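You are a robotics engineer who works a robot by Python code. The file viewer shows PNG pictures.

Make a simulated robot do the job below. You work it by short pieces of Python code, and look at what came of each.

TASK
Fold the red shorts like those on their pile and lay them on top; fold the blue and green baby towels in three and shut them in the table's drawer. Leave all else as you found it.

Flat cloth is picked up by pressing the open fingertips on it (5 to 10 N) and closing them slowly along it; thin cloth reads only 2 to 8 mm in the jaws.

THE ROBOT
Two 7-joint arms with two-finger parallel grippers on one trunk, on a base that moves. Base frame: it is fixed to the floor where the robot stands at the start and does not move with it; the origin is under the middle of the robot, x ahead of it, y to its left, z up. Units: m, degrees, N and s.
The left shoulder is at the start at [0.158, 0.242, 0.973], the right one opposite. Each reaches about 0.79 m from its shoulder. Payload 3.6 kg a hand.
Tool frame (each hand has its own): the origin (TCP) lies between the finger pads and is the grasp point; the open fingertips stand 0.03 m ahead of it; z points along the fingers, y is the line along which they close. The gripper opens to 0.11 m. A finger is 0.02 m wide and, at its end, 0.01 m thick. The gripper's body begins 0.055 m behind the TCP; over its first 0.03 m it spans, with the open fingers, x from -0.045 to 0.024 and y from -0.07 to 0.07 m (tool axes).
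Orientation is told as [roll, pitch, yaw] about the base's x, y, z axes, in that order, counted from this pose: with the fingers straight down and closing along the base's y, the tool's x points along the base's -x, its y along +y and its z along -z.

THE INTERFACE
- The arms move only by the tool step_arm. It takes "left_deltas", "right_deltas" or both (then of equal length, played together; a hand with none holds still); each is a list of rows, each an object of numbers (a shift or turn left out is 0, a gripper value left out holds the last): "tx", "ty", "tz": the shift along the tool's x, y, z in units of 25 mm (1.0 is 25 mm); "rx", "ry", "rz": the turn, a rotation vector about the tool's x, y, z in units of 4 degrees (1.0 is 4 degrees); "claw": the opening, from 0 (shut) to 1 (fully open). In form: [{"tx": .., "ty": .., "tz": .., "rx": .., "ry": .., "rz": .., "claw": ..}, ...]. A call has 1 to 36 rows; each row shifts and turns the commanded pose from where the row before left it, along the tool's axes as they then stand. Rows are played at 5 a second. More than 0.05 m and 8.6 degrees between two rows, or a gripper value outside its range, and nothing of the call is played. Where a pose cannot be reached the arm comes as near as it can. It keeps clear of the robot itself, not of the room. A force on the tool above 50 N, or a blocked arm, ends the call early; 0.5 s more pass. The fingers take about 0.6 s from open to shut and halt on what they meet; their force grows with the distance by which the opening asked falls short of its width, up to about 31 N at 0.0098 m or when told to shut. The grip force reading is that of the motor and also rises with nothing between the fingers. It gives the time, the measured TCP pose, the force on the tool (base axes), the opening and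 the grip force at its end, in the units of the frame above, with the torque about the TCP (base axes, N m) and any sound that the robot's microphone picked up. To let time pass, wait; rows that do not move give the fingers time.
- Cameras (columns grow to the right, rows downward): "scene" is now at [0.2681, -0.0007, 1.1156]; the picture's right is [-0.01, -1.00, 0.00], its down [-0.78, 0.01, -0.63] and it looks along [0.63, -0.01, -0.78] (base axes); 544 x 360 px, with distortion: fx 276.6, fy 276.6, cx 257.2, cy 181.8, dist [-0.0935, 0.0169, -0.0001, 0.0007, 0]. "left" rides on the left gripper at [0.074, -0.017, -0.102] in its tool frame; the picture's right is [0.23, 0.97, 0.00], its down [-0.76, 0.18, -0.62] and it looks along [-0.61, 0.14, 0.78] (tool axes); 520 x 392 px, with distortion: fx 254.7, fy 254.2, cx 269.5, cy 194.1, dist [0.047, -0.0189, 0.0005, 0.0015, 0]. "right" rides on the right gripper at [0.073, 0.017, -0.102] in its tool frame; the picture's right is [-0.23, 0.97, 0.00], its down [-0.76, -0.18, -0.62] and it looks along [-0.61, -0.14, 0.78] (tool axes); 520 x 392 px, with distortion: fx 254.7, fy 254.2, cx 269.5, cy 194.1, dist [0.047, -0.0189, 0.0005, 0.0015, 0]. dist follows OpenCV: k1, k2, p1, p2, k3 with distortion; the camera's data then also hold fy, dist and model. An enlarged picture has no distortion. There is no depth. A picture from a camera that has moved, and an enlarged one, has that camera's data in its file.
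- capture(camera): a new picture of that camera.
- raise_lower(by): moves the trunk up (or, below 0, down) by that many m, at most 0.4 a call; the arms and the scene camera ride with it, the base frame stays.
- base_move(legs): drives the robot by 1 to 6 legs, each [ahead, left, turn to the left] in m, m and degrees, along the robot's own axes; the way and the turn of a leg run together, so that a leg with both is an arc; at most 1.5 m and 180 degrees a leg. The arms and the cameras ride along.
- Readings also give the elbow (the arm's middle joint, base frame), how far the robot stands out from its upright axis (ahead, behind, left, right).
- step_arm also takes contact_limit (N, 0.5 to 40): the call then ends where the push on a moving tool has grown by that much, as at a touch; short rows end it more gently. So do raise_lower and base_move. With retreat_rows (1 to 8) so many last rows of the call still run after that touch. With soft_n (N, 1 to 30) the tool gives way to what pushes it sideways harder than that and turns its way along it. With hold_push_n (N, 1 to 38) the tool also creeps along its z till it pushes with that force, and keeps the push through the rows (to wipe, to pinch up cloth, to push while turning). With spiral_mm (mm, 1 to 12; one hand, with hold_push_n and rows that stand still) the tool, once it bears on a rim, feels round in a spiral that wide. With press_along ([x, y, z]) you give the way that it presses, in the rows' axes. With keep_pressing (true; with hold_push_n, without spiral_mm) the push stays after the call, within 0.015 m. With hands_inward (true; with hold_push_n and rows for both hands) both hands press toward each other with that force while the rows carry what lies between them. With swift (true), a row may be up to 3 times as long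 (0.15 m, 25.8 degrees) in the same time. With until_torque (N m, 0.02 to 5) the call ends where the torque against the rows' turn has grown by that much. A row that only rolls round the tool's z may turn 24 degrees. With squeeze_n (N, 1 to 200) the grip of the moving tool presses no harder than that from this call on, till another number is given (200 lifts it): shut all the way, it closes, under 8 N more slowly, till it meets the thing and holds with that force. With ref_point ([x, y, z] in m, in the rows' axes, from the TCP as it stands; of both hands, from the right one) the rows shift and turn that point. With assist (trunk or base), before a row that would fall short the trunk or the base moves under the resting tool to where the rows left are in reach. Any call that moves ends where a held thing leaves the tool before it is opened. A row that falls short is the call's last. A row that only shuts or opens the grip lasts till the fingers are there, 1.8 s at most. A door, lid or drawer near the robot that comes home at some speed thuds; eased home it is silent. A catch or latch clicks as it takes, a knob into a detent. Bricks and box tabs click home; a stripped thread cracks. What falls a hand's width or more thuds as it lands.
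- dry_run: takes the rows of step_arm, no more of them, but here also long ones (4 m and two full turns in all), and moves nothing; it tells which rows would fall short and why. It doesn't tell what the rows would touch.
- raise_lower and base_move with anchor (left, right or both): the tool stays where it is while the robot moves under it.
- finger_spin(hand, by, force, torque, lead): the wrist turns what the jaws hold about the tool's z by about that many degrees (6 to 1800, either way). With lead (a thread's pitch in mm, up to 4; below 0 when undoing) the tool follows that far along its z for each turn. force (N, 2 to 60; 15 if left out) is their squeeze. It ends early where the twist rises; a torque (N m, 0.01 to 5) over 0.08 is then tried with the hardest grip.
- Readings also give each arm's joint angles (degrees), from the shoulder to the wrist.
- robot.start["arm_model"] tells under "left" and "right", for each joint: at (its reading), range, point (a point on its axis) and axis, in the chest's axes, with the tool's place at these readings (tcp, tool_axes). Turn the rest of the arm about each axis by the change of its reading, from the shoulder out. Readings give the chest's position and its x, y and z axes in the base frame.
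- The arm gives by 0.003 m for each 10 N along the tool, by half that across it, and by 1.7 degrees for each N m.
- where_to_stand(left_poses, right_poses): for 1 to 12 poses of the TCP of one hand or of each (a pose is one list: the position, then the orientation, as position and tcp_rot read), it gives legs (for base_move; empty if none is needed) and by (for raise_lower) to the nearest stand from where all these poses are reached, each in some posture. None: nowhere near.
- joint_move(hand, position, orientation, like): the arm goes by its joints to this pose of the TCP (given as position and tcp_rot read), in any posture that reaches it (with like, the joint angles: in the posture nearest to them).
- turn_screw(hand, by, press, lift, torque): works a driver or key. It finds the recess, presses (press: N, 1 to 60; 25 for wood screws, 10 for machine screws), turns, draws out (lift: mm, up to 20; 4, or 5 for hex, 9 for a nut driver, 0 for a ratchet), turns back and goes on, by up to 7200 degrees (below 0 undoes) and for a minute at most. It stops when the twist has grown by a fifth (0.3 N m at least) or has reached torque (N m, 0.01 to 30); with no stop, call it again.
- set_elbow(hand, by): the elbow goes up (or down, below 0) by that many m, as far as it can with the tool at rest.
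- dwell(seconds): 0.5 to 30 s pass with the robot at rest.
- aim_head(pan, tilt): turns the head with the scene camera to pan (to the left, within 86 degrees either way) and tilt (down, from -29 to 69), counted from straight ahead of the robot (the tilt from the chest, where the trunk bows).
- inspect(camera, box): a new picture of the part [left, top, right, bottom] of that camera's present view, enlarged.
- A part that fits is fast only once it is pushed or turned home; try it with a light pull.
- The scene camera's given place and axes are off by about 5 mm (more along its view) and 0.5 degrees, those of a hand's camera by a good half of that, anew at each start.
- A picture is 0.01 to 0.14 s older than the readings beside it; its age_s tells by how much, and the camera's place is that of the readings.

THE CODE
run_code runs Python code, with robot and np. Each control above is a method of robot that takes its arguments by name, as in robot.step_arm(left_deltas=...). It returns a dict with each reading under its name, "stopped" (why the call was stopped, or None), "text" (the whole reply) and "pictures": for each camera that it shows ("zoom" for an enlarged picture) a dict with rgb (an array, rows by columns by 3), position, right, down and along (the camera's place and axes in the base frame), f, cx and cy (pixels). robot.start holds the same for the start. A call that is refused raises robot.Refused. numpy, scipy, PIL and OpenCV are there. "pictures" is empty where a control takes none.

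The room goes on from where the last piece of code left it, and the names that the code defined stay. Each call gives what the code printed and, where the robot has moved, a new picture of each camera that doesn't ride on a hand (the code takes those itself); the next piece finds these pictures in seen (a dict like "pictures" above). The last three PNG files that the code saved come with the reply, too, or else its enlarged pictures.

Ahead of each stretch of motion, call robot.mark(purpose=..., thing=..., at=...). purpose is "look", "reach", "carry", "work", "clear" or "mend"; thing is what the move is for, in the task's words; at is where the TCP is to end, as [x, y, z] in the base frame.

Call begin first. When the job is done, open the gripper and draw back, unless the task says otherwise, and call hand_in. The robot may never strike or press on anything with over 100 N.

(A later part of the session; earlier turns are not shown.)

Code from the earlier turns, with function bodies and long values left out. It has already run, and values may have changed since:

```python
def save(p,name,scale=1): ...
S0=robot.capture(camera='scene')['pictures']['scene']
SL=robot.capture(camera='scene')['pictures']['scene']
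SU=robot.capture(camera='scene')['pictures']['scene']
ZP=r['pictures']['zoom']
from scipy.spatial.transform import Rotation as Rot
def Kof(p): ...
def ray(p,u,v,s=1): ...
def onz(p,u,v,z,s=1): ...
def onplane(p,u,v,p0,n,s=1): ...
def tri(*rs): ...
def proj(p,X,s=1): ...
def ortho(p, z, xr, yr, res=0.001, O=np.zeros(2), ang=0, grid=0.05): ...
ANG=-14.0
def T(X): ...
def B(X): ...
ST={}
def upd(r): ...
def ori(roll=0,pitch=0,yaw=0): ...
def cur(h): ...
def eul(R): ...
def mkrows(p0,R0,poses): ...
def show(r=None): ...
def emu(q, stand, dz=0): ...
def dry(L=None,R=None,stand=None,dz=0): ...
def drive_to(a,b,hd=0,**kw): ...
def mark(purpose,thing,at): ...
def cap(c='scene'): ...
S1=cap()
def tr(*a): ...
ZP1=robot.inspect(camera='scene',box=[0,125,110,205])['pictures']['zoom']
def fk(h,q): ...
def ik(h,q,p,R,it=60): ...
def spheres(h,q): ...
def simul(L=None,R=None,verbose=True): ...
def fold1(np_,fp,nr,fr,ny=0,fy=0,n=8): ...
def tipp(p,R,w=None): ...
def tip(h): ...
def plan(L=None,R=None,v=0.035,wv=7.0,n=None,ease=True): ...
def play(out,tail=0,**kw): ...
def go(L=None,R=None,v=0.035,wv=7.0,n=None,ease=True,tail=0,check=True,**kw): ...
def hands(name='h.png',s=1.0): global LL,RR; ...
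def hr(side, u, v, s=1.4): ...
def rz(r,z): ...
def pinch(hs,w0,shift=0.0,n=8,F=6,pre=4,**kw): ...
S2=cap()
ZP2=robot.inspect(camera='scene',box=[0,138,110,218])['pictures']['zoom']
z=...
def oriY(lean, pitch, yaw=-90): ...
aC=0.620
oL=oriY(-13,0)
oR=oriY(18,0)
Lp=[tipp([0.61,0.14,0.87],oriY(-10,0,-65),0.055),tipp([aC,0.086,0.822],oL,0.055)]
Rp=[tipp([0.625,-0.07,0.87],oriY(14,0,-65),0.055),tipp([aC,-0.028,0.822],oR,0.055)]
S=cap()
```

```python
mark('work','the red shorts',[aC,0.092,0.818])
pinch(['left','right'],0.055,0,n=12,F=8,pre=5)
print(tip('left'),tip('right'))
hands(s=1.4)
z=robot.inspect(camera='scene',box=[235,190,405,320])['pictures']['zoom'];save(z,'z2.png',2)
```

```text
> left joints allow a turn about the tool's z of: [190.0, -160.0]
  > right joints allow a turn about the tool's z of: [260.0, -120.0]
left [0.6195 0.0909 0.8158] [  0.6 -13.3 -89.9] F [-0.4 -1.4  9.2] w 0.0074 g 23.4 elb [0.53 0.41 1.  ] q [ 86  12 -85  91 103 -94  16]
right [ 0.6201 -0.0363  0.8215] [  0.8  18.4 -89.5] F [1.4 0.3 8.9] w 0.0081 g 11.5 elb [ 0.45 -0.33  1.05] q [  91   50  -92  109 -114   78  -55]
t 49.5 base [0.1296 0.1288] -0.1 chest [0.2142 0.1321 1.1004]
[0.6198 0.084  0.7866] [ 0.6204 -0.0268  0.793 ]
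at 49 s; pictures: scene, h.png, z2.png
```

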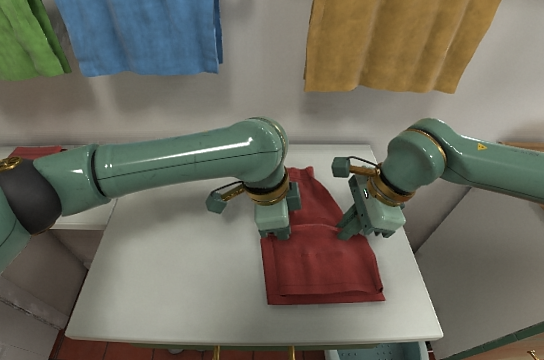

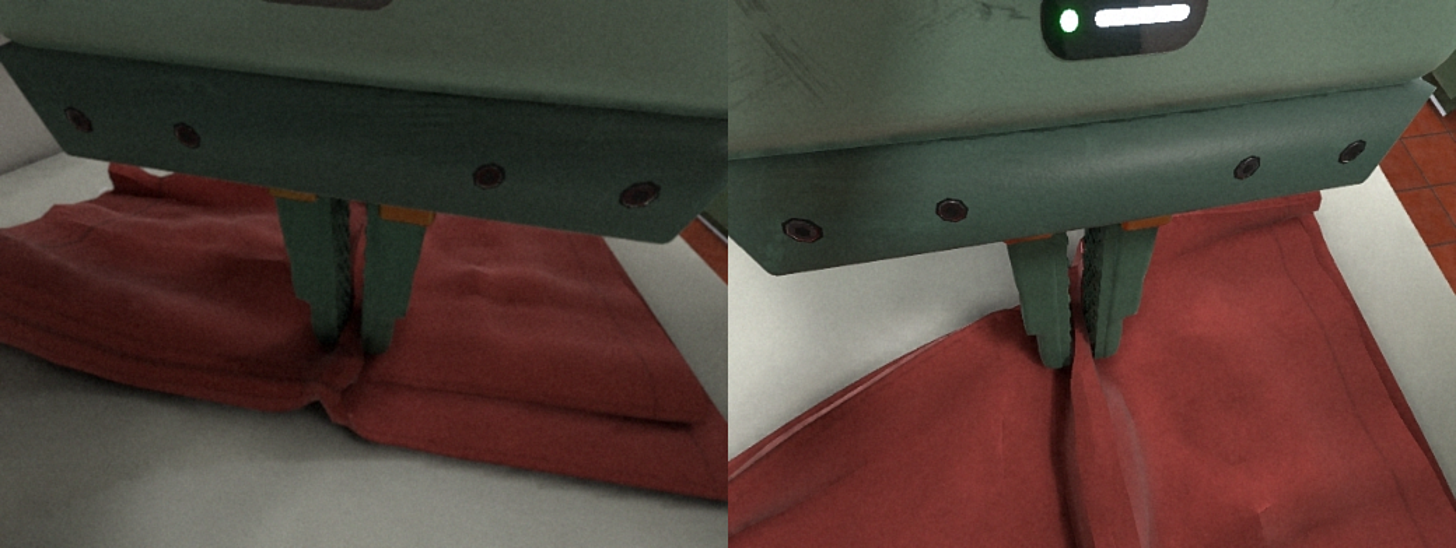

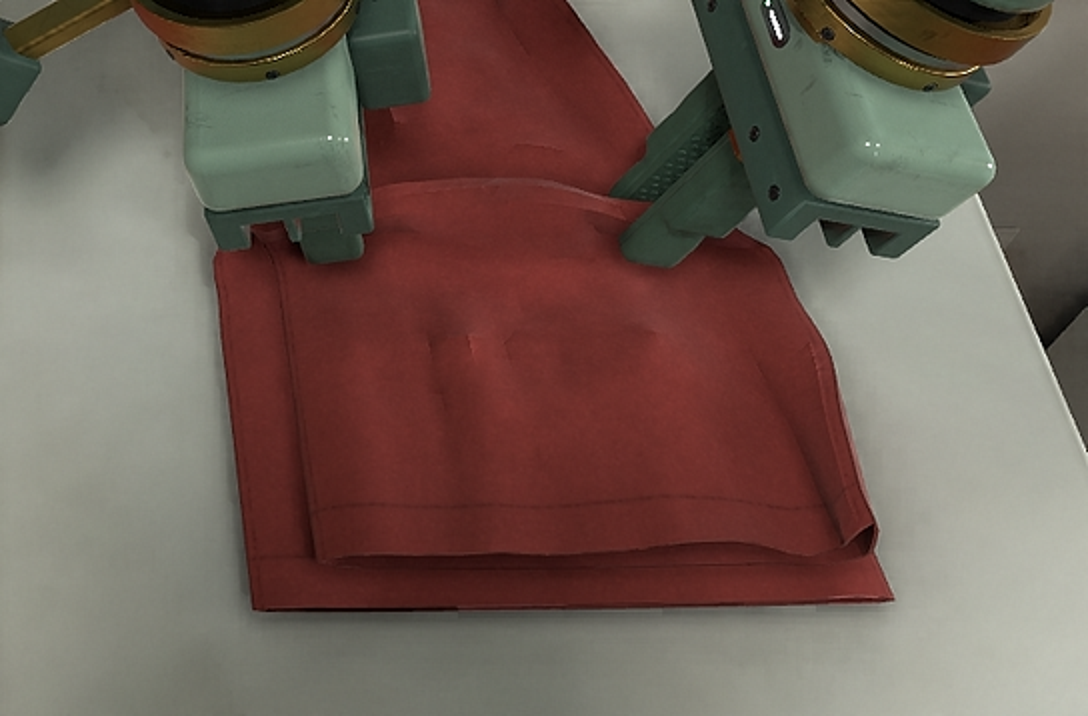

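```python
mark('carry','the red shorts',[aC,0.092,0.87])
show(robot.step_arm(left_deltas=[dict(claw=0.0)]*2,right_deltas=[dict(claw=0.0)]*2))
go([tipp([aC,0.086,0.84],oL,0)],[tipp([aC,-0.028,0.845],oR,0)],v=0.012)
hands(s=1.4)
z=robot.inspect(camera='scene',box=[235,170,425,320])['pictures']['zoom'];save(z,'z2.png',2)
```

```text
> left joints allow a turn about the tool's z of: [190.0, -160.0]
  > right joints allow a turn about the tool's z of: [260.0, -120.0]
left [0.6195 0.0909 0.8158] [  0.6 -13.3 -89.8] F [-0.3 -1.4  9.3] w 0.0074 g 23.3 elb [0.53 0.41 1.  ] q [ 86  12 -85  91 103 -94  16]
right [ 0.6201 -0.0363  0.8215] [  0.8  18.4 -89.5] F [1.4 0.1 9. ] w 0.0081 g 10.9 elb [ 0.45 -0.33  1.05] q [  91   50  -92  109 -114   78  -55]
t 49.9 base [0.1296 0.1288] -0.1 chest [0.2142 0.1321 1.1003]
  > left joints allow a turn about the tool's z of: [200.0, -200.0]
  > right joints allow a turn about the tool's z of: [260.0, -120.0]
left [0.6204 0.0924 0.8657] [ -0.1 -12.8 -90.1] F [ 0.2 -2.6 -0.3] w 0.0068 g 21.3 elb [0.54 0.41 1.03] q [ 92  12 -84  93 111 -98  19]
right [ 0.6202 -0.0374  0.8695] [ -0.3  18.  -90. ] F [ 0.1  2.2 -0.5] w 0.0068 g 22.6 elb [ 0.45 -0.33  1.07] q [  97   50  -90  111 -111   85  -56]
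t 51.8 base [0.1296 0.1288] -0.1 chest [0.2154 0.1318 1.1002]
at 52 s; pictures: scene, h.png, z2.png
```

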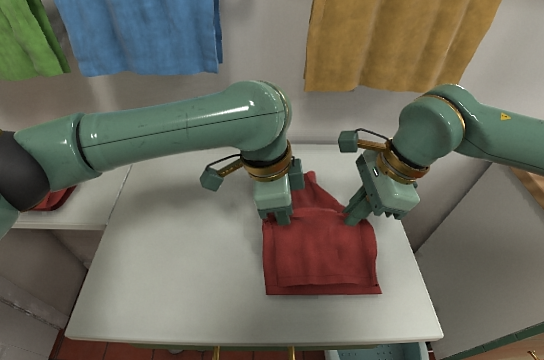

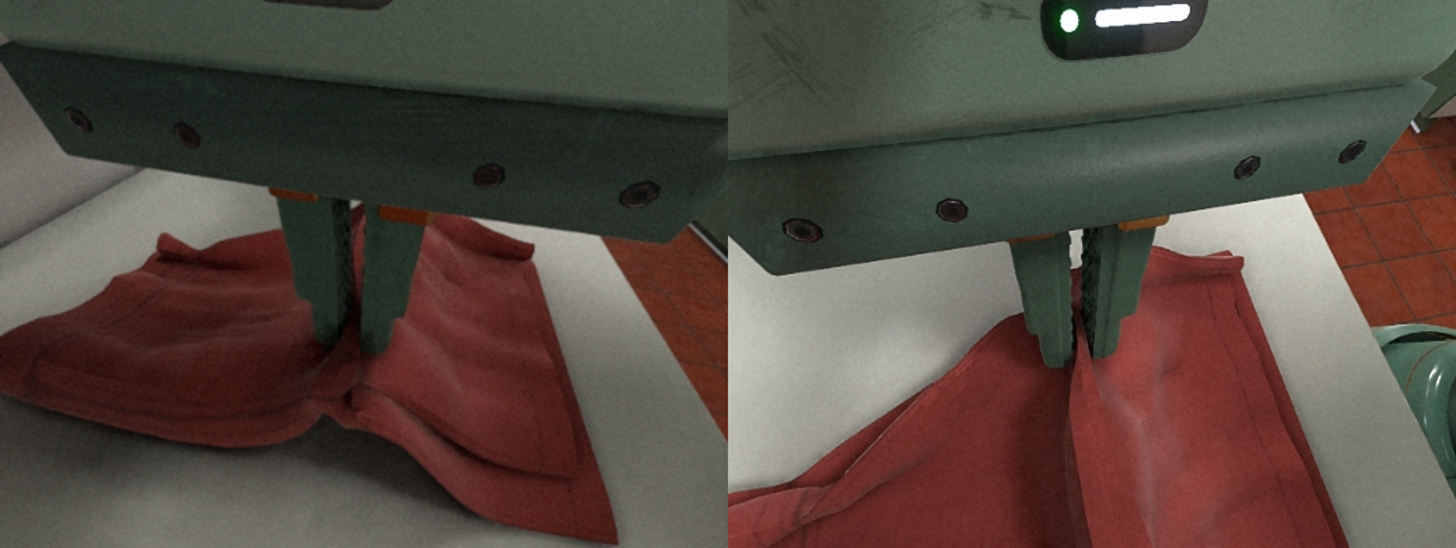

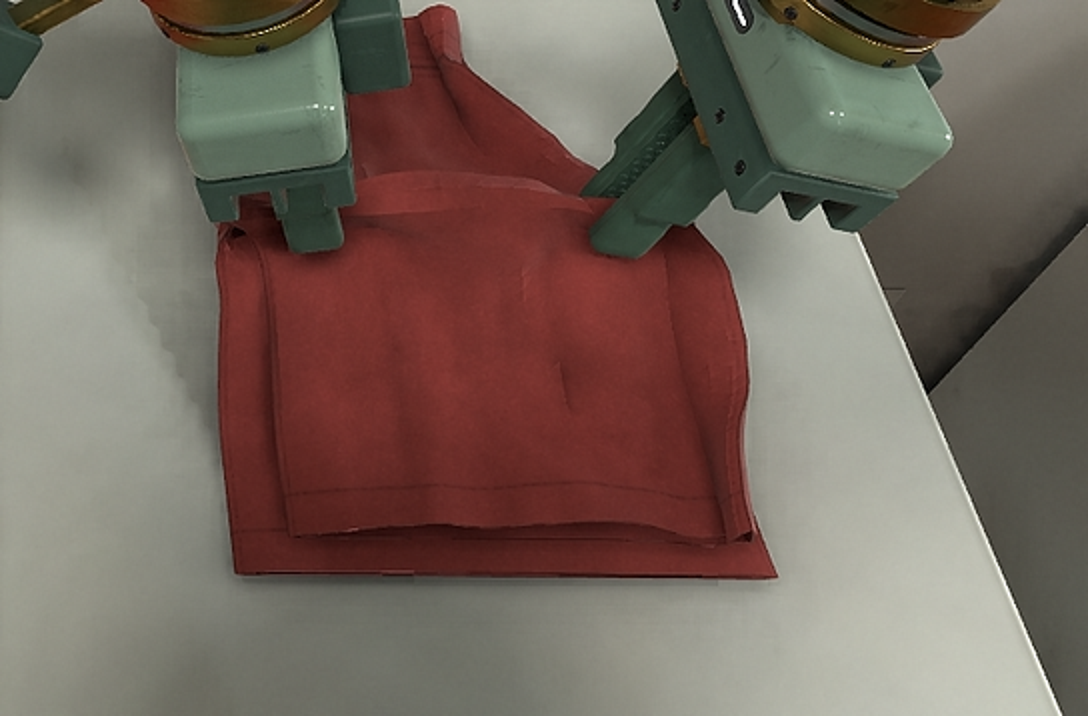

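```python
mark('carry','the red shorts',[0.60,0.15,1.03])
go([tipp([0.62,0.085,0.93],oriY(-13,-10),0),tipp([0.625,0.13,1.005],oriY(-13,-40),0)],[tipp([0.62,-0.026,0.935],oriY(18,-10),0),tipp([0.625,0.019,1.008],oriY(18,-40),0)],v=0.02)
hands(s=1.4);S=cap();save(S,'s.png',2)
def unemu(X,stand):
    x,y,hd=ST['robot x, y, heading'];c=T([x,y,0]);Rc=Rot.from_euler('z',hd-ANG,degrees=True).as_matrix();Rs=Rot.from_euler('z',stand[2],degrees=True).as_matrix()
    return (X-c)@(Rc@Rs.T)+np.array([stand[0],stand[1],0])
def extent(L,R,stand=None):
    for h,P in(('left',L),('right',R)):
        if P is None: continue
        q=np.array(ST[h+'_joint angles']);o=[]
        for p in P:
            pe=emu(p,stand) if stand else p
            q,e=ik(h,q,pe[0],pe[1]);S_=spheres(h,q);X=unemu(S_[:,:3],stand) if stand else S_[:,:3]
            print(' ',h,'e%.3f'%e,'bmax %.2f amax %.2f zmin %.2f'%((X[:,1]+S_[:,3]).max(),(X[:,0]+S_[:,3]).max(),(X[:24,2]-S_[:24,3]).min()),'elb',X[7].round(2),q.round().astype(int))
L2=[tipp([0.80,0.71,1.0],oriY(-13,-52)),tipp([0.74,0.71,0.9],oriY(-13,-52)),tipp([0.665,0.71,0.835],oriY(-13,-52))]
R2=[tipp([0.80,0.60,1.0],oriY(18,-52)),tipp([0.74,0.60,0.9],oriY(18,-52)),tipp([0.665,0.60,0.835],oriY(18,-52))]
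for st in[(0.13,0.40,0),(0.12,0.38,15),(0.11,0.42,15),(0.12,0.34,25)]:
    print(st,dry(L2,R2,st));extent(L2,R2,st)
```

```text
> left joints allow a turn about the tool's z of: [220.0, -130.0]
  > right joints allow a turn about the tool's z of: [230.0, -180.0]
left [0.6066 0.1375 1.0272] [ 40.3 -10.2 -98.5] F [-0.1 -0.  -0.2] w 0.0062 g 20.4 elb [0.53 0.47 1.14] q [ 112   23  -83  126   96 -108   43]
right [0.6083 0.0104 1.0299] [ 41.1  13.4 -78.7] F [ 0.1  0.  -0.1] w 0.0062 g 20.8 elb [ 0.45 -0.33  1.14] q [ 113   50  -83  137 -140   89  -32]
t 54.7 base [0.1296 0.1288] -0.1 chest [0.215  0.1318 1.1007]
(0.13, 0.4, 0) every row is in reach
  left e0.000 bmax 0.97 amax 0.81 zmin 1.02 elb [0.39 0.91 1.07] [ 91  64 -68 104  82 -62 -35]
  left e0.000 bmax 0.99 amax 0.75 zmin 0.93 elb [0.34 0.94 1.05] [ 77  73 -71 117  60 -49 -25]
  left e0.000 bmax 1.00 amax 0.68 zmin 0.86 elb [0.3  0.95 1.05] [ 62  81 -74 128  33 -42  -7]
  right e0.000 bmax 0.66 amax 0.81 zmin 1.03 elb [0.53 0.26 1.11] [ 107  -13  -88   61 -155   73  -34]
  right e0.000 bmax 0.66 amax 0.75 zmin 0.93 elb [0.53 0.25 1.09] [ 103  -11 -102   76 -164   74  -12]
  right e0.000 bmax 0.66 amax 0.68 zmin 0.86 elb [0.52 0.29 1.12] [ 111  -19 -121   87 -164   75   16]
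(0.12, 0.38, 15) every row is in reach
  left e0.000 bmax 0.92 amax 0.81 zmin 1.00 elb [0.37 0.87 1.06] [ 93  36 -67  83  84 -63 -48]
  left e0.000 bmax 0.95 amax 0.75 zmin 0.93 elb [0.32 0.9  1.01] [ 80  46 -69  99  68 -53 -41]
  left e0.000 bmax 0.97 amax 0.68 zmin 0.86 elb [0.26 0.92 0.99] [ 67  55 -69 113  52 -48 -32]
  right e0.000 bmax 0.66 amax 0.81 zmin 1.03 elb [0.59 0.25 1.12] [ 108    7  -91   79 -160   82  -27]
  right e0.000 bmax 0.66 amax 0.75 zmin 0.93 elb [0.58 0.26 1.12] [ 110    5 -110   90 -164   79   -1]
  right e0.000 bmax 0.66 amax 0.68 zmin 0.86 elb [0.56 0.32 1.15] [ 117   -7 -128   98 -164   80   26]
(0.11, 0.42, 15) every row is in reach
  left e0.000 bmax 0.94 amax 0.81 zmin 1.01 elb [0.38 0.89 1.06] [ 94  31 -68  82  80 -64 -43]
  left e0.000 bmax 0.98 amax 0.75 zmin 0.93 elb [0.33 0.92 1.01] [ 81  40 -71  99  64 -57 -33]
  left e0.000 bmax 1.00 amax 0.68 zmin 0.86 elb [0.27 0.94 0.98] [ 69  49 -71 113  48 -53 -24]
  right e0.000 bmax 0.66 amax 0.81 zmin 1.03 elb [0.58 0.25 1.12] [ 108   15  -90   85 -160   82  -28]
  right e0.000 bmax 0.66 amax 0.75 zmin 0.93 elb [0.58 0.26 1.14] [ 113   11 -114   97 -164   77    3]
  right e0.000 bmax 0.66 amax 0.68 zmin 0.86 elb [0.55 0.34 1.18] [ 123   -6 -135  105 -164   75   36]
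(0.12, 0.34, 25) every row is in reach
  left e0.000 bmax 0.86 amax 0.81 zmin 1.01 elb [0.35 0.8  1.06] [ 95  19 -65  62  90 -61 -66]
  left e0.000 bmax 0.90 amax 0.75 zmin 0.93 elb [0.29 0.84 1.  ] [ 82  31 -68  83  78 -52 -58]
  left e0.000 bmax 0.92 amax 0.68 zmin 0.86 elb [0.23 0.87 0.97] [ 71  42 -69  99  65 -46 -51]
  right e0.000 bmax 0.66 amax 0.81 zmin 1.03 elb [0.62 0.24 1.13] [ 109   16  -92   84 -163   88  -24]
  right e0.000 bmax 0.66 amax 0.75 zmin 0.93 elb [0.61 0.27 1.14] [ 113   12 -114   94 -164   83    4]
  right e0.000 bmax 0.66 amax 0.68 zmin 0.86 elb [0.58 0.33 1.15] [ 117   -2 -130  100 -164   85   27]
at 56 s; pictures: scene, h.png, s.png
```

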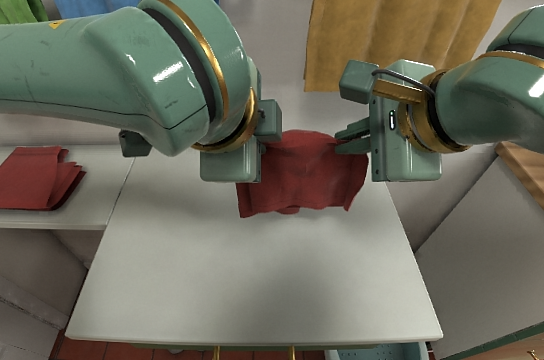

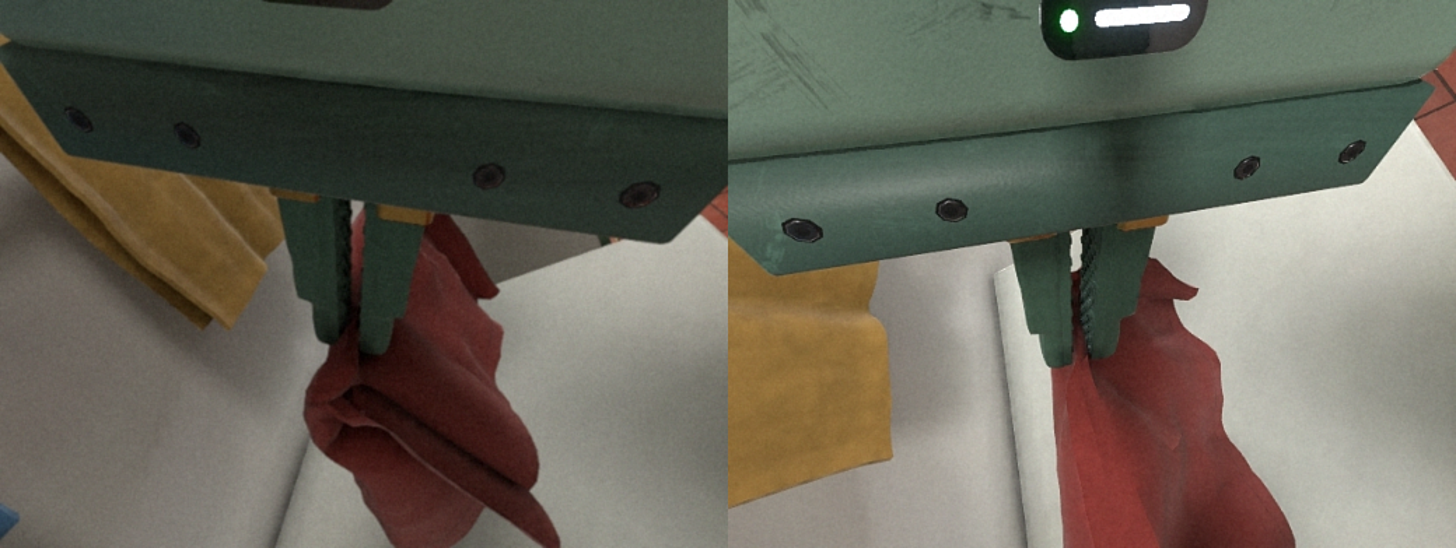

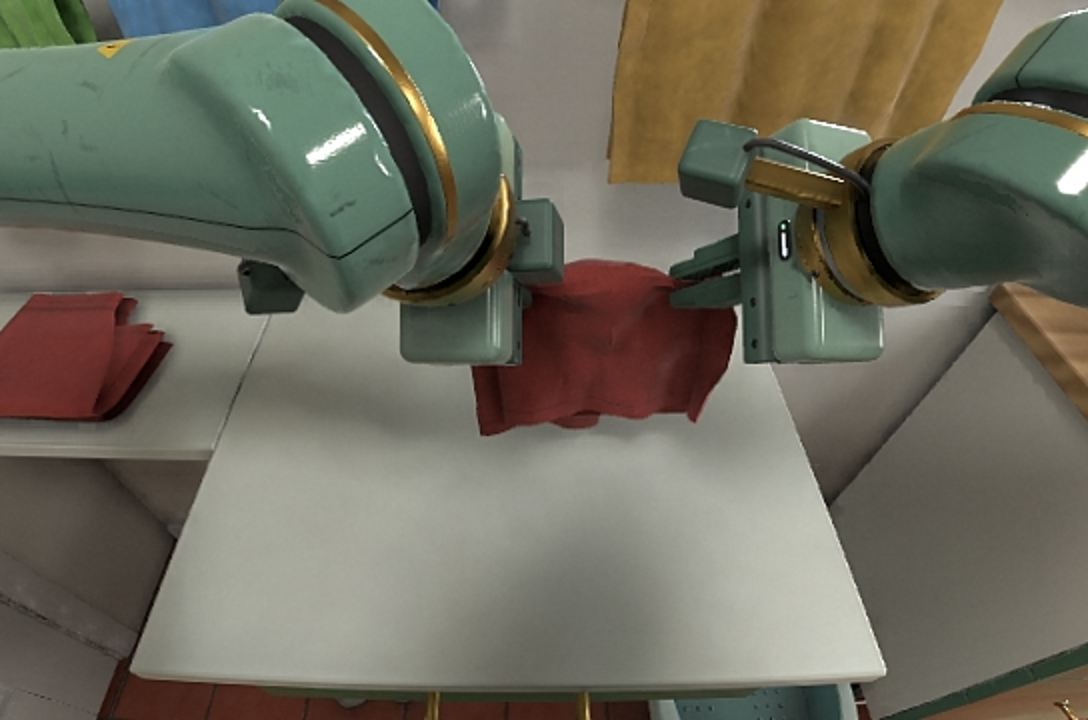

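```python
mark('carry','the red shorts',[0.57,0.56,1.03])
drive_to(0.12,0.34,25)
print(tip('left'),tip('right'))
upd(robot.aim_head(pan=5,tilt=46))
hands(s=1.4);S3=cap();save(S3,'s.png',2)
```

```text
left [0.5502 0.5526 1.0276] [ 40.4 -10.  -73.1] F [ 0.   0.  -0.3] w 0.0048 g 30.6 elb [0.34 0.82 1.15] q [ 112   22  -83  125   96 -108   43]
right [0.6047 0.4384 1.0298] [ 41.   13.5 -53.6] F [ 0.1 -0.2 -0.2] w 0.0062 g 20.5 elb [0.61 0.06 1.14] q [ 113   50  -83  137 -140   89  -32]
t 58.2 base [0.1192 0.3425] 24.8 chest [0.1974 0.3816 1.1011]
[0.5699 0.5545 1.0051] [0.6174 0.4543 1.0078]
at 60 s; pictures: scene, h.png, s.png
```

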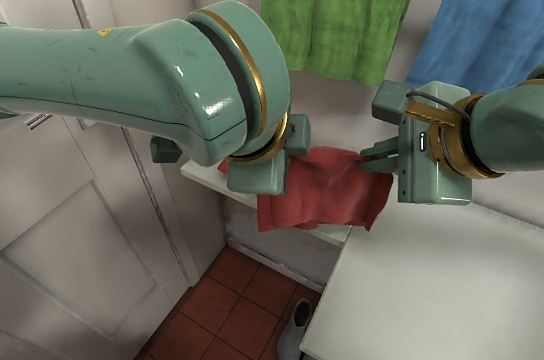

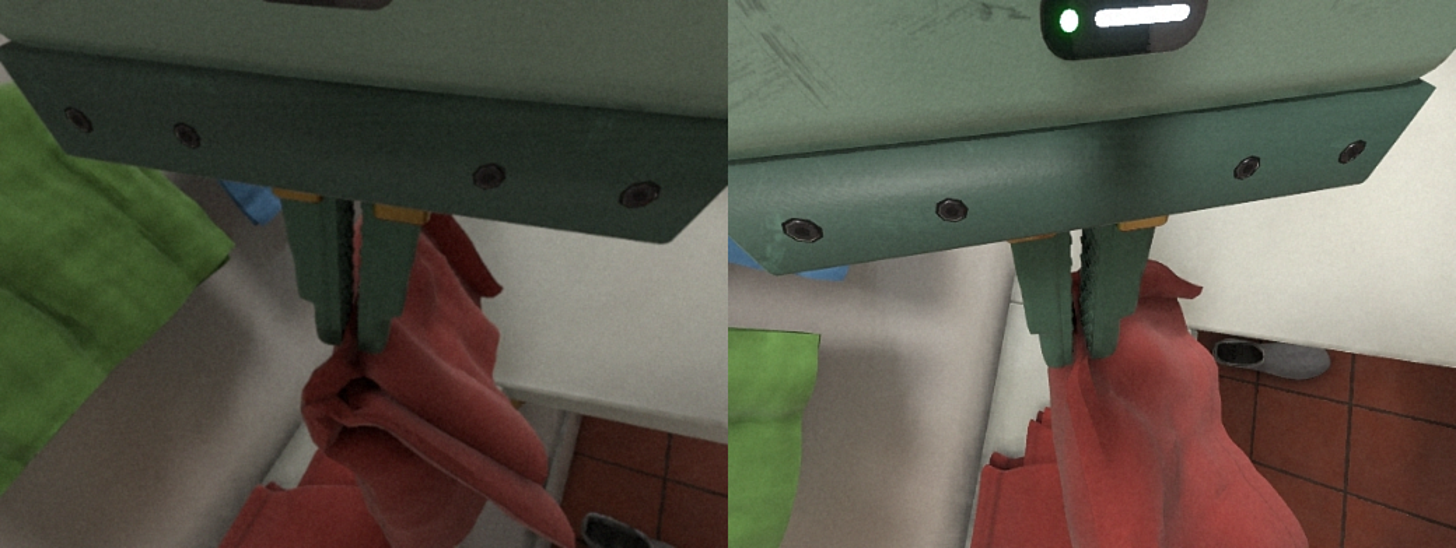

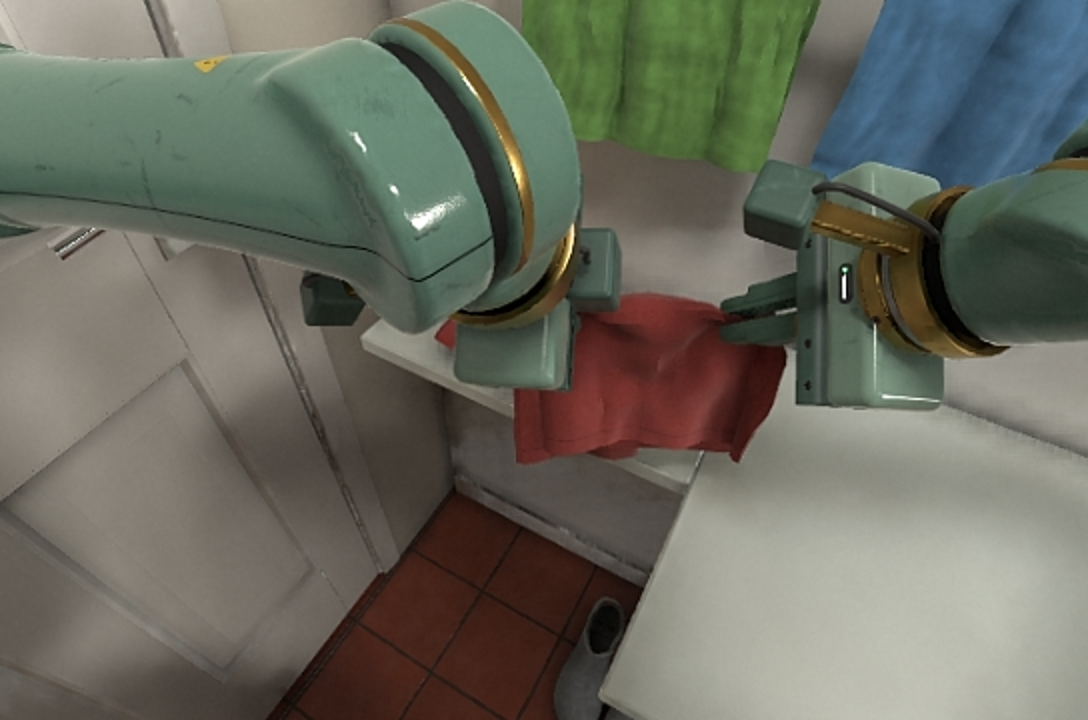

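```python
print('pile NL',tr(ray(S3,435,335,2),ray(ZP,108,402,2)))
print('pile waistR',tr(hr('r',984,466),ray(ZP,900,163,2),ray(ZP2,628,96,2)),tr(hr('l',254,489),hr('r',984,466),ray(ZP2,628,96,2)))
print('shelf NL',tr(ray(S3,361,337,2),ray(S3,361,337,2)) if 0 else T(onz(S3,361,337,0.783,2)),'shelf/table',T(onz(S3,692,484,0.783,2)),'table NL',T(onz(S3,599,694,0.783,2)))
print('green BR',tr(hr('l',234,246),hr('r',820,337),ray(S3,765,172,2),ray(S2,106,95,2)) , tr(hr('l',234,246),hr('r',820,337),ray(S3,765,172,2)))
print('floor',T(onz(S3,385,572,0,2)),T(onz(S3,270,715,0,2)),T(onz(S3,455,487,0,2)))
for b in(0.90,0.93,0.96):print('handle',T(onplane(S3,62,252,B([0,b,0]),B([0,1,0]),2)),T(onplane(S3,98,232,B([0,b,0]),B([0,1,0]),2)))
z=robot.inspect(camera='scene',box=[0,70,150,170])['pictures']['zoom'];save(z,'z2.png',2)
```

```text
pile NL (array([0.6632, 0.7598, 0.8012]), [0.0051, 0.0051])
pile waistR (array([0.8793, 0.6571, 0.7846]), [0.0064, 0.0031, 0.0033]) (array([0.8627, 0.6417, 0.8035]), [0.0029, 0.0047, 0.007])
shelf NL [0.6357 0.8525 0.783 ] shelf/table [0.636  0.4312 0.783 ] table NL [0.4201 0.4335 0.783 ]
green BR (array([0.7937, 0.4806, 1.0429]), [0.0123, 0.0092, 0.0145, 0.0321]) (array([0.7985, 0.4791, 1.03  ]), [0.0012, 0.0061, 0.0071])
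floor [0.6082 0.9667 0.    ] [0.245  0.9777 0.    ] [0.8825 0.954  0.    ]
handle [0.4165 0.9    1.0286] [0.4468 0.9    1.0287]
handle [0.4241 0.93   1.0142] [0.4563 0.93   1.0142]
handle [0.4316 0.96   0.9998] [0.4659 0.96   0.9998]
at 60 s; pictures: z2.png
```

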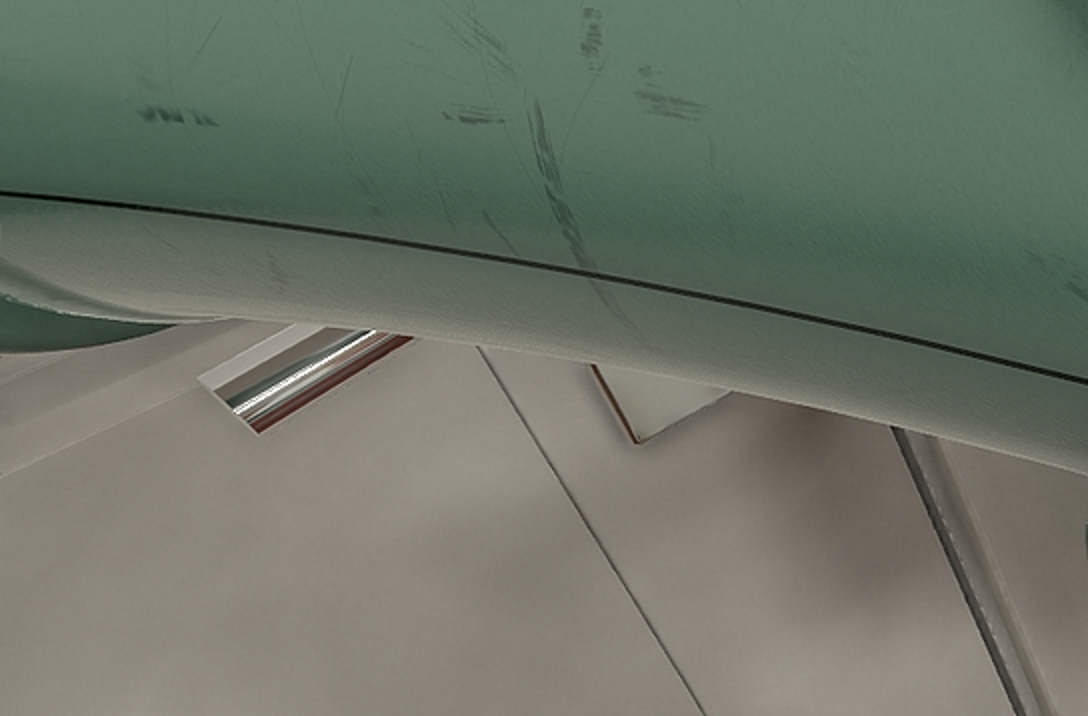

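```python
from scipy.optimize import least_squares
def adj(p,x):
    M=np.array([p['right'],p['down'],p['along']]).T;M2=M@Rot.from_rotvec(x[:3]).as_matrix()
    q=dict(p);q['right'],q['down'],q['along']=M2.T;q['position']=np.array(p['position'])+M@x[3:6];return q
obs={'NL':[(S0,106,385),(S1,145,624),(S2,129,668),(S3,599,694),(SL,569,460)],'NR':[(S0,929,566),(S1,867,624),(S2,887,669)],
 'seamf':[(S0,243,219),(S1,221,420),(S2,212,450),(S3,692,484)],'seamb':[(S0,345,105),(S1,285,274),(SU,407,627),(SL,882,340),(S2,279,292)],
 'hemL':[(S0,211,350),(S1,243,571),(SL,664,492)],'hemR':[(S0,808,474),(S1,767,572)],'crotch':[(S0,524,291),(S1,506,449)],
 'pWR':[(ZP,900,163),(ZP1,678,134),(ZP2,628,96)],'pWL':[(ZP,645,108),(ZP2,190,82)],'pNL':[(ZP,108,402),(S3,435,335)],'pCR':[(ZP,566,541),(ZP1,551,603),(ZP2,479,600)],
 'pH2':[(ZP,937,288),(ZP1,820,256),(ZP2,770,228)],
 'bBL':[(SU,357,468),(S1,183,133),(S2,168,153),(SL,910,146)],'bBR':[(SU,571,493),(S1,437,127),(S2,435,146)],'yBL':[(SU,735,546),(S1,601,161),(S2,611,183)],
 'gBR':[(SU,331,461),(S3,765,172),(S,131,151)][:2]}
keys=list(obs);X0=np.array([tri(*[ray(p,u,v,2) for p,u,v in obs[k]])[0] for k in keys])
def res(x):
    r=[x[:3]/0.009*0.7,x[3:6]/0.006*0.7];X=x[6:].reshape(-1,3)
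    for k,Xk in zip(keys,X):
        for p,u,v in obs[k]: r.append((proj(adj(p,x),Xk,2)[0]-[u,v])/(2*p['f']/276.6))
        if k in('seamf','seamb'):r.append([(Xk[2]-0.783)/0.002])
        if k in('NL','NR'):r.append([(Xk[2]-0.781)/0.002])
        if k in('hemL','hemR','crotch'):r.append([(Xk[2]-0.786)/0.003])
    return np.concatenate(r)
sol=least_squares(res,np.r_[np.zeros(6),X0.ravel()],loss='soft_l1');CAL=sol.x[:6]
print(np.degrees(CAL[:3]),CAL[3:],np.sqrt(np.mean(sol.fun**2)))
for k,X in zip(keys,sol.x[6:].reshape(-1,3)):print(k,T(X))
for z in(0.80,0.81,0.82):print(z,[T(onz(adj(ZP2,CAL),u,v,z,2))[:2] for u,v in[(190,82),(628,96),(479,600),(823,257)]],T(onz(adj(S3,CAL),435,335,z,2))[:2])
```

```text
[ 0.0959 -0.0169 -0.1101] [ 0.0011 -0.0009  0.0099] 0.5132755167244979
NL [0.4303 0.4341 0.7785]
NR [ 0.4297 -0.1604  0.7804]
seamf [0.6381 0.4345 0.7829]
seamb [0.8789 0.434  0.7832]
hemL [0.4761 0.3594 0.7872]
hemR [ 0.4743 -0.0852  0.7862]
crotch [0.6    0.1364 0.7855]
pWR [0.8312 0.6067 0.8209]
pWL [0.8551 0.7547 0.8059]
pNL [0.6685 0.7591 0.8012]
pCR [0.675  0.5796 0.7935]
pH2 [0.7955 0.5584 0.8041]
bBL [0.7863 0.4353 1.0227]
bBR [0.7974 0.1989 1.017 ]
yBL [0.7859 0.0453 0.9879]
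gBR [0.7918 0.4749 1.0278]
0.8 [array([0.8622, 0.7629]), array([0.8559, 0.6298]), array([0.6703, 0.5732]), array([0.788 , 0.5424])] [0.6734 0.7612]
0.81 [array([0.8503, 0.7485]), array([0.8441, 0.6184]), array([0.6628, 0.5632]), array([0.7778, 0.533 ])] [0.6651 0.754 ]
0.82 [array([0.8384, 0.7342]), array([0.8324, 0.6071]), array([0.6552, 0.5531]), array([0.7676, 0.5237])] [0.6569 0.7468]
at 60 s; pictures: none, as the robot has not moved
```

```python
bL,bR=0.709,0.598
mark('carry','the red shorts',[0.775,bL,1.005])
Lp=[tipp([0.69,0.685,1.01],oriY(-13,-50,-90),0),tipp([0.80,bL,0.995],oriY(-13,-60),0)]
Rp=[tipp([0.695,0.5745,1.012],oriY(18,-50,-90),0),tipp([0.80,bR,0.997],oriY(18,-60),0)]
L2=[tipp([0.77,bL,0.93],oriY(-13,-60),0),tipp([0.72,bL,0.865],oriY(-13,-60),0),tipp([0.678,bL,0.835],oriY(-13,-60),0)]
R2=[tipp([0.77,bR,0.93],oriY(18,-60),0),tipp([0.72,bR,0.865],oriY(18,-60),0),tipp([0.678,bR,0.835],oriY(18,-60),0)]
t=dry(Lp+L2,Rp+R2);print(t);extent(Lp+L2,Rp+R2)
o=plan(Lp,Rp,v=0.022);print([round(float(np.linalg.norm((a[0]+.03*a[1][:,2])-(b[0]+.03*b[1][:,2]))),3) for a,b in zip(o['left'],o['right'])])
if 'every row' in t:
    play(o);hands(s=1.4);S=cap();save(S,'s.png',2)
```

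```text
every row is in reach
  left e0.000 bmax 0.92 amax 0.70 zmin 1.01 elb [0.28 0.87 1.06] [ 93  36 -67  99  87 -70 -40]
  left e0.000 bmax 0.87 amax 0.81 zmin 0.98 elb [0.34 0.82 1.04] [ 90  22 -63  70  80 -52 -65]
  left e0.000 bmax 0.89 amax 0.78 zmin 0.94 elb [0.31 0.83 1.  ] [ 81  28 -65  79  72 -46 -62]
  left e0.000 bmax 0.90 amax 0.73 zmin 0.88 elb [0.26 0.85 0.96] [ 71  35 -65  90  61 -40 -57]
  left e0.000 bmax 0.92 amax 0.69 zmin 0.85 elb [0.22 0.86 0.94] [ 64  40 -64  98  54 -38 -53]
  right e0.000 bmax 0.63 amax 0.71 zmin 1.04 elb [0.62 0.23 1.16] [ 117   19  -95  107 -164  105  -15]
  right e0.000 bmax 0.66 amax 0.81 zmin 1.01 elb [0.61 0.25 1.16] [ 118   15 -108   89 -164   83   -9]
  right e0.000 bmax 0.66 amax 0.78 zmin 0.94 elb [0.6  0.28 1.17] [ 121    9 -124   93 -164   79   11]
  right e0.000 bmax 0.66 amax 0.73 zmin 0.88 elb [0.57 0.33 1.18] [ 123   -3 -138   97 -164   80   32]
  right e0.000 bmax 0.66 amax 0.69 zmin 0.85 elb [0.55 0.37 1.17] [ 122  -11 -142  100 -164   84   39]
[0.11, 0.11, 0.109, 0.109, 0.109, 0.109, 0.11, 0.11, 0.111, 0.111, 0.111, 0.111, 0.111, 0.111, 0.111, 0.111, 0.111]
  > left joints allow a turn about the tool's z of: [110.0, -240.0]
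  > right joints allow a turn about the tool's z of: [180.0, -200.0]
left [0.7746 0.7157 1.0089] [  60.9   -6.4 -101.2] F [0.7 0.6 0.2] w 0.0044 g 31.1 elb [0.34 0.82 1.04] q [ 89  22 -63  71  79 -52 -65]
right [0.775  0.5891 1.0115] [ 61.2   8.9 -74.2] F [ 0.4 -0.1  0.2] w 0.0061 g 20.2 elb [0.6  0.25 1.19] q [ 123   14 -116   89 -158   77   -2]
t 64.1 base [0.1192 0.3425] 24.8 chest [0.1969 0.3822 1.102 ]
at 66 s; pictures: scene, h.png, s.png
```

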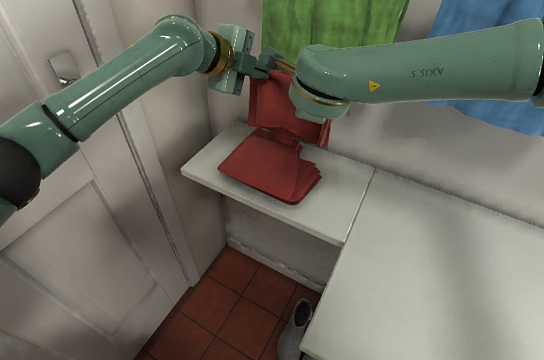

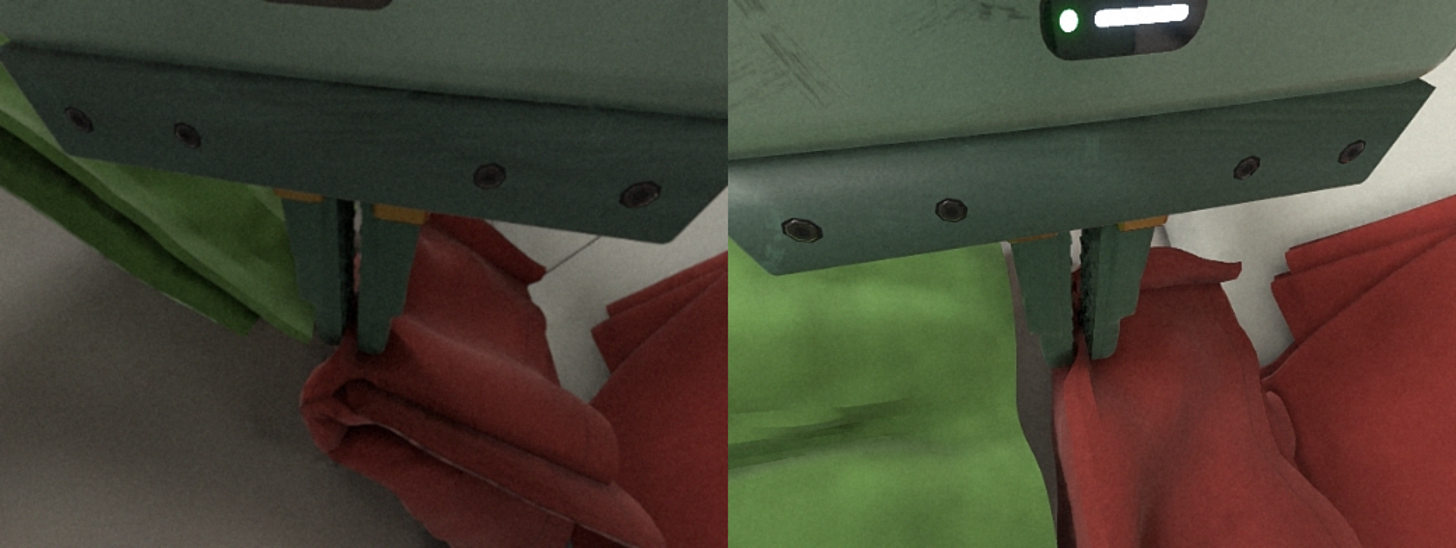

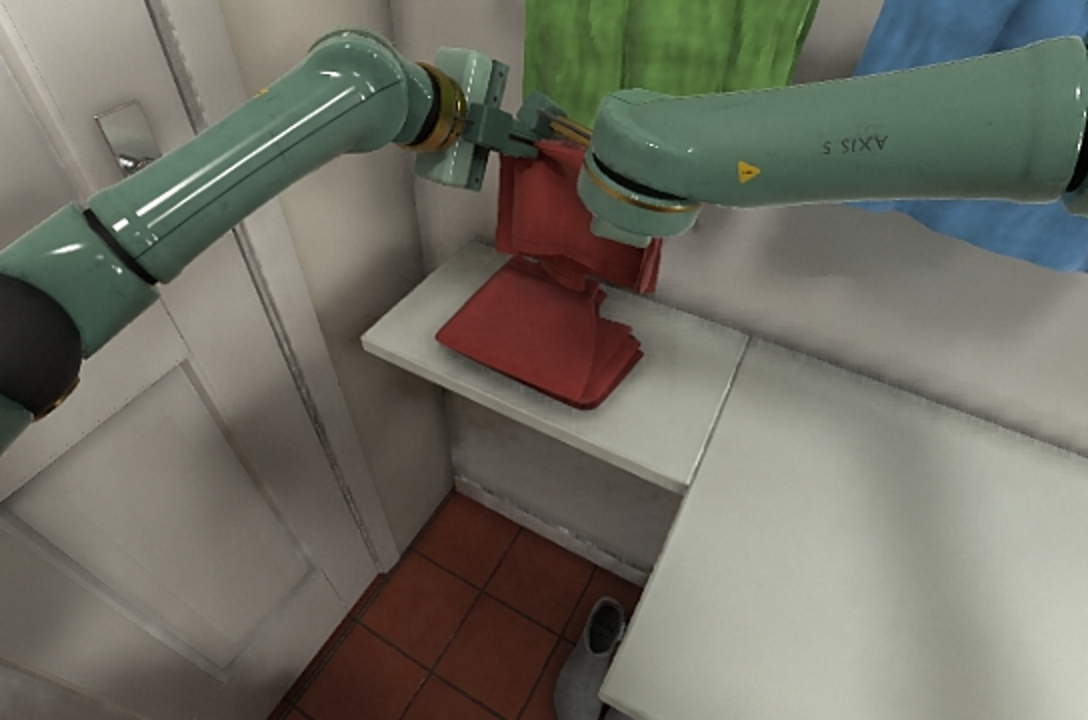

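```python
Z=robot.inspect(camera='scene',box=[205,85,365,210])['pictures']['zoom'];save(Z,'z2.png',2)
Sa=adj(S,CAL)
print('pile',[T(onz(Sa,u,v,0.81,2))[:2] for u,v in[(435,335),(513,256),(600,290),(583,400),(643,352)]])
print('hem L',tr(ray(Sa,497,250,2),hr('l',664,540)),'hem R',tr(ray(Sa,655,292,2),hr('r',1240,264),hr('l',546,270)))
```

```text
pile [array([0.6656, 0.7546]), array([0.8465, 0.7556]), array([0.838 , 0.6236]), array([0.6622, 0.5648]), array([0.7601, 0.5363])]
hem L (array([0.775 , 0.739 , 0.8649]), [0.0034, 0.0034]) hem R (array([0.7917, 0.5551, 0.8604]), [0.012, 0.0092, 0.0077])
at 67 s; pictures: z2.png
```

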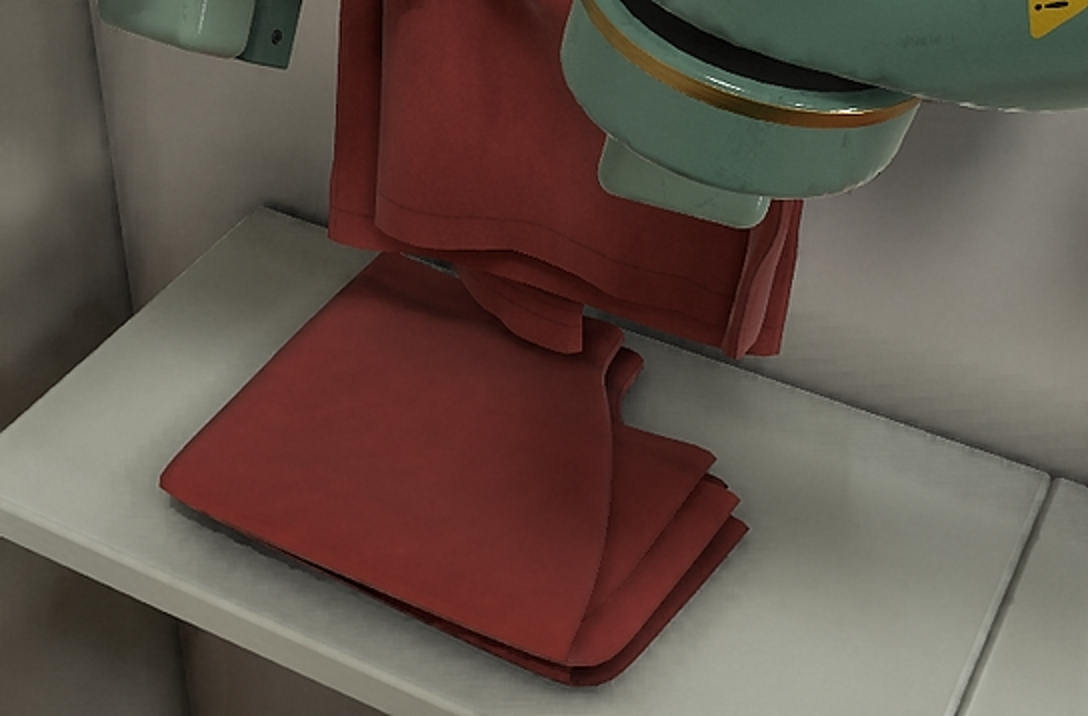

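```python
pth=[(0.815,0.985),(0.808,0.951),(0.775,0.927),(0.73,0.892),(0.695,0.862)]
L2=[tipp([a,bL,z],oriY(-13,-60),0) for a,z in pth];R2=[tipp([a,bR,z+0.002],oriY(18,-60),0) for a,z in pth]
mark('carry','the red shorts',[0.645,bL,0.85])
go(L2,R2,v=0.013)
hands(s=1.4);Z=robot.inspect(camera='scene',box=[185,95,365,225])['pictures']['zoom'];save(Z,'z2.png',2)
```

```text
> left joints allow a turn about the tool's z of: [250.0, -270.0]
  > right joints allow a turn about the tool's z of: [140.0, -210.0]
left [0.6695 0.7159 0.8779] [  60.6   -6.5 -101.7] F [ 0.2 -0.   0.9] w 0.0044 g 31.4 elb [0.24 0.86 0.95] q [ 67  38 -62  96  59 -42 -55]
right [0.6705 0.5888 0.8781] [ 61.3   8.9 -74.2] F [0.7 0.3 0.6] w 0.0061 g 20.5 elb [0.57 0.34 1.18] q [ 123   -5 -137  100 -165   84   33]
t 70.9 base [0.1192 0.3425] 24.8 chest [0.1968 0.3821 1.102 ]
at 71 s; pictures: scene, h.png, z2.png
```

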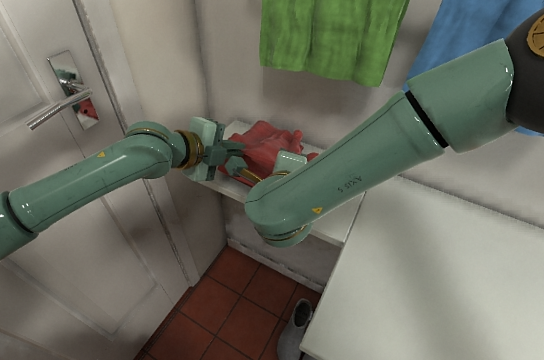

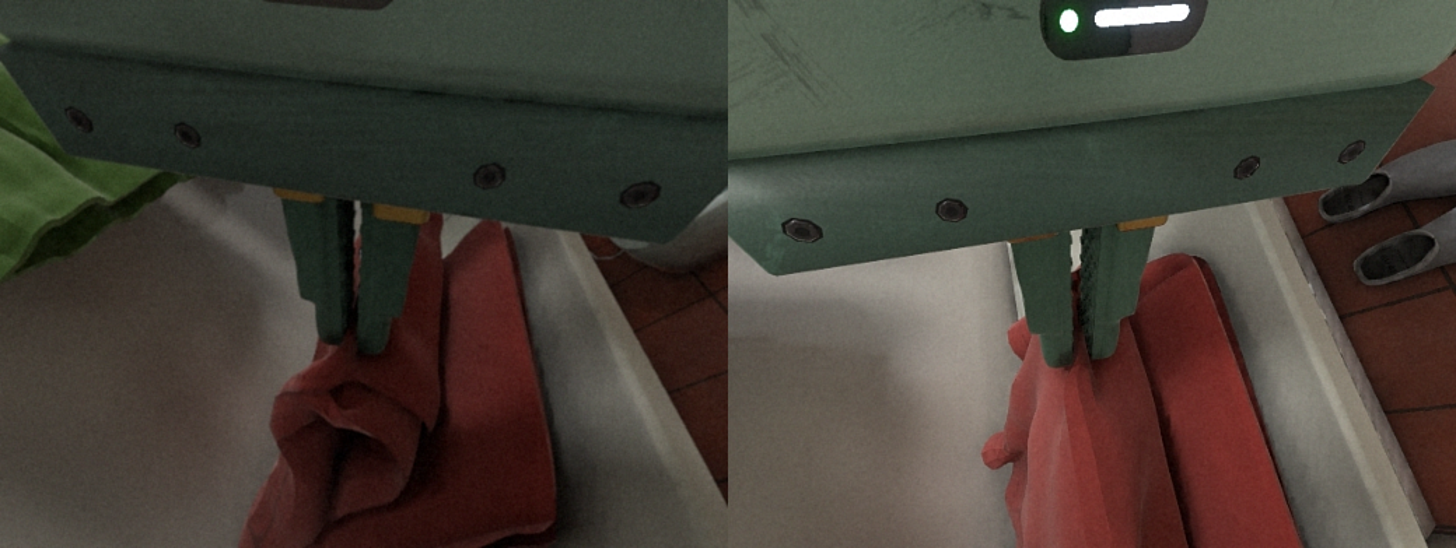

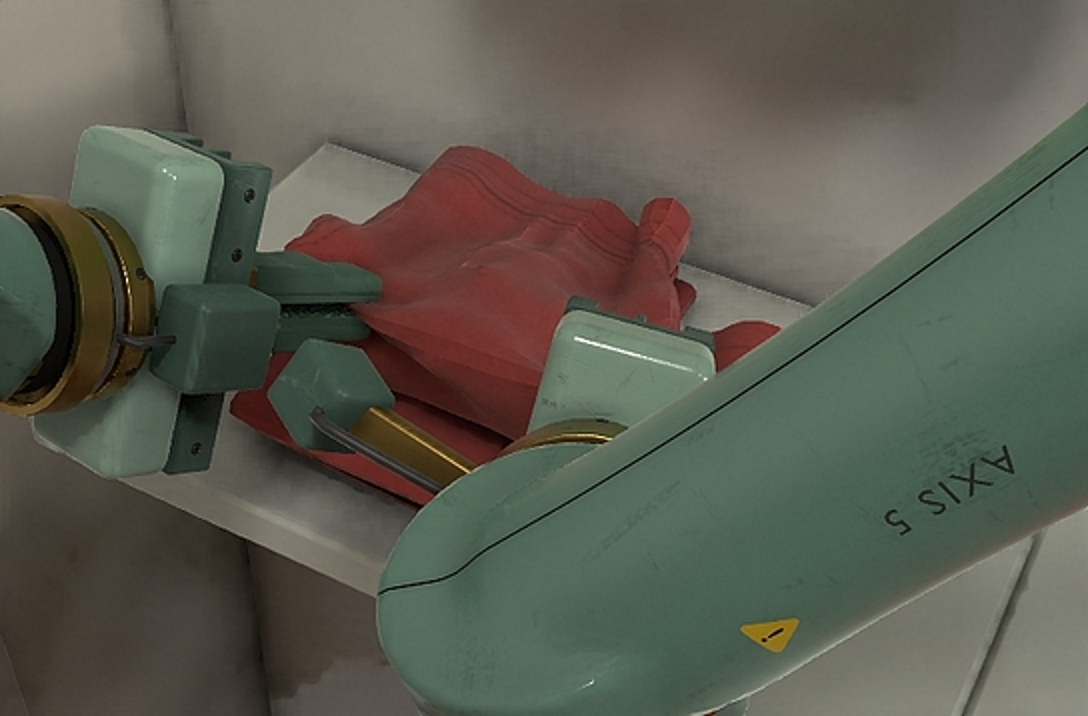

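```python
pth=[(0.672,0.846),(0.658,0.834)]
L2=[tipp([a,bL,z],oriY(-13,-60),0) for a,z in pth];R2=[tipp([a,bR,z+0.002],oriY(18,-60),0) for a,z in pth]
mark('carry','the red shorts',[0.633,bL,0.85])
go(L2,R2,v=0.012)
hands(s=1.4);Z=robot.inspect(camera='scene',box=[185,95,365,225])['pictures']['zoom'];save(Z,'z2.png',2)
```

```text
> left joints allow a turn about the tool's z of: [240.0, -270.0]
  > right joints allow a turn about the tool's z of: [130.0, -220.0]
left [0.6326 0.7158 0.8483] [  60.5   -6.6 -101.3] F [0.  0.2 0.5] w 0.0043 g 31.2 elb [0.2  0.86 0.94] q [ 60  43 -61 103  53 -40 -52]
right [0.6336 0.5891 0.8499] [ 61.3   8.9 -74.2] F [ 0.8 -0.1  0.6] w 0.0061 g 20.7 elb [0.55 0.37 1.17] q [ 122  -12 -140  102 -165   88   39]
t 72.6 base [0.1192 0.3425] 24.8 chest [0.1969 0.3822 1.102 ]
at 73 s; pictures: scene, h.png, z2.png
```

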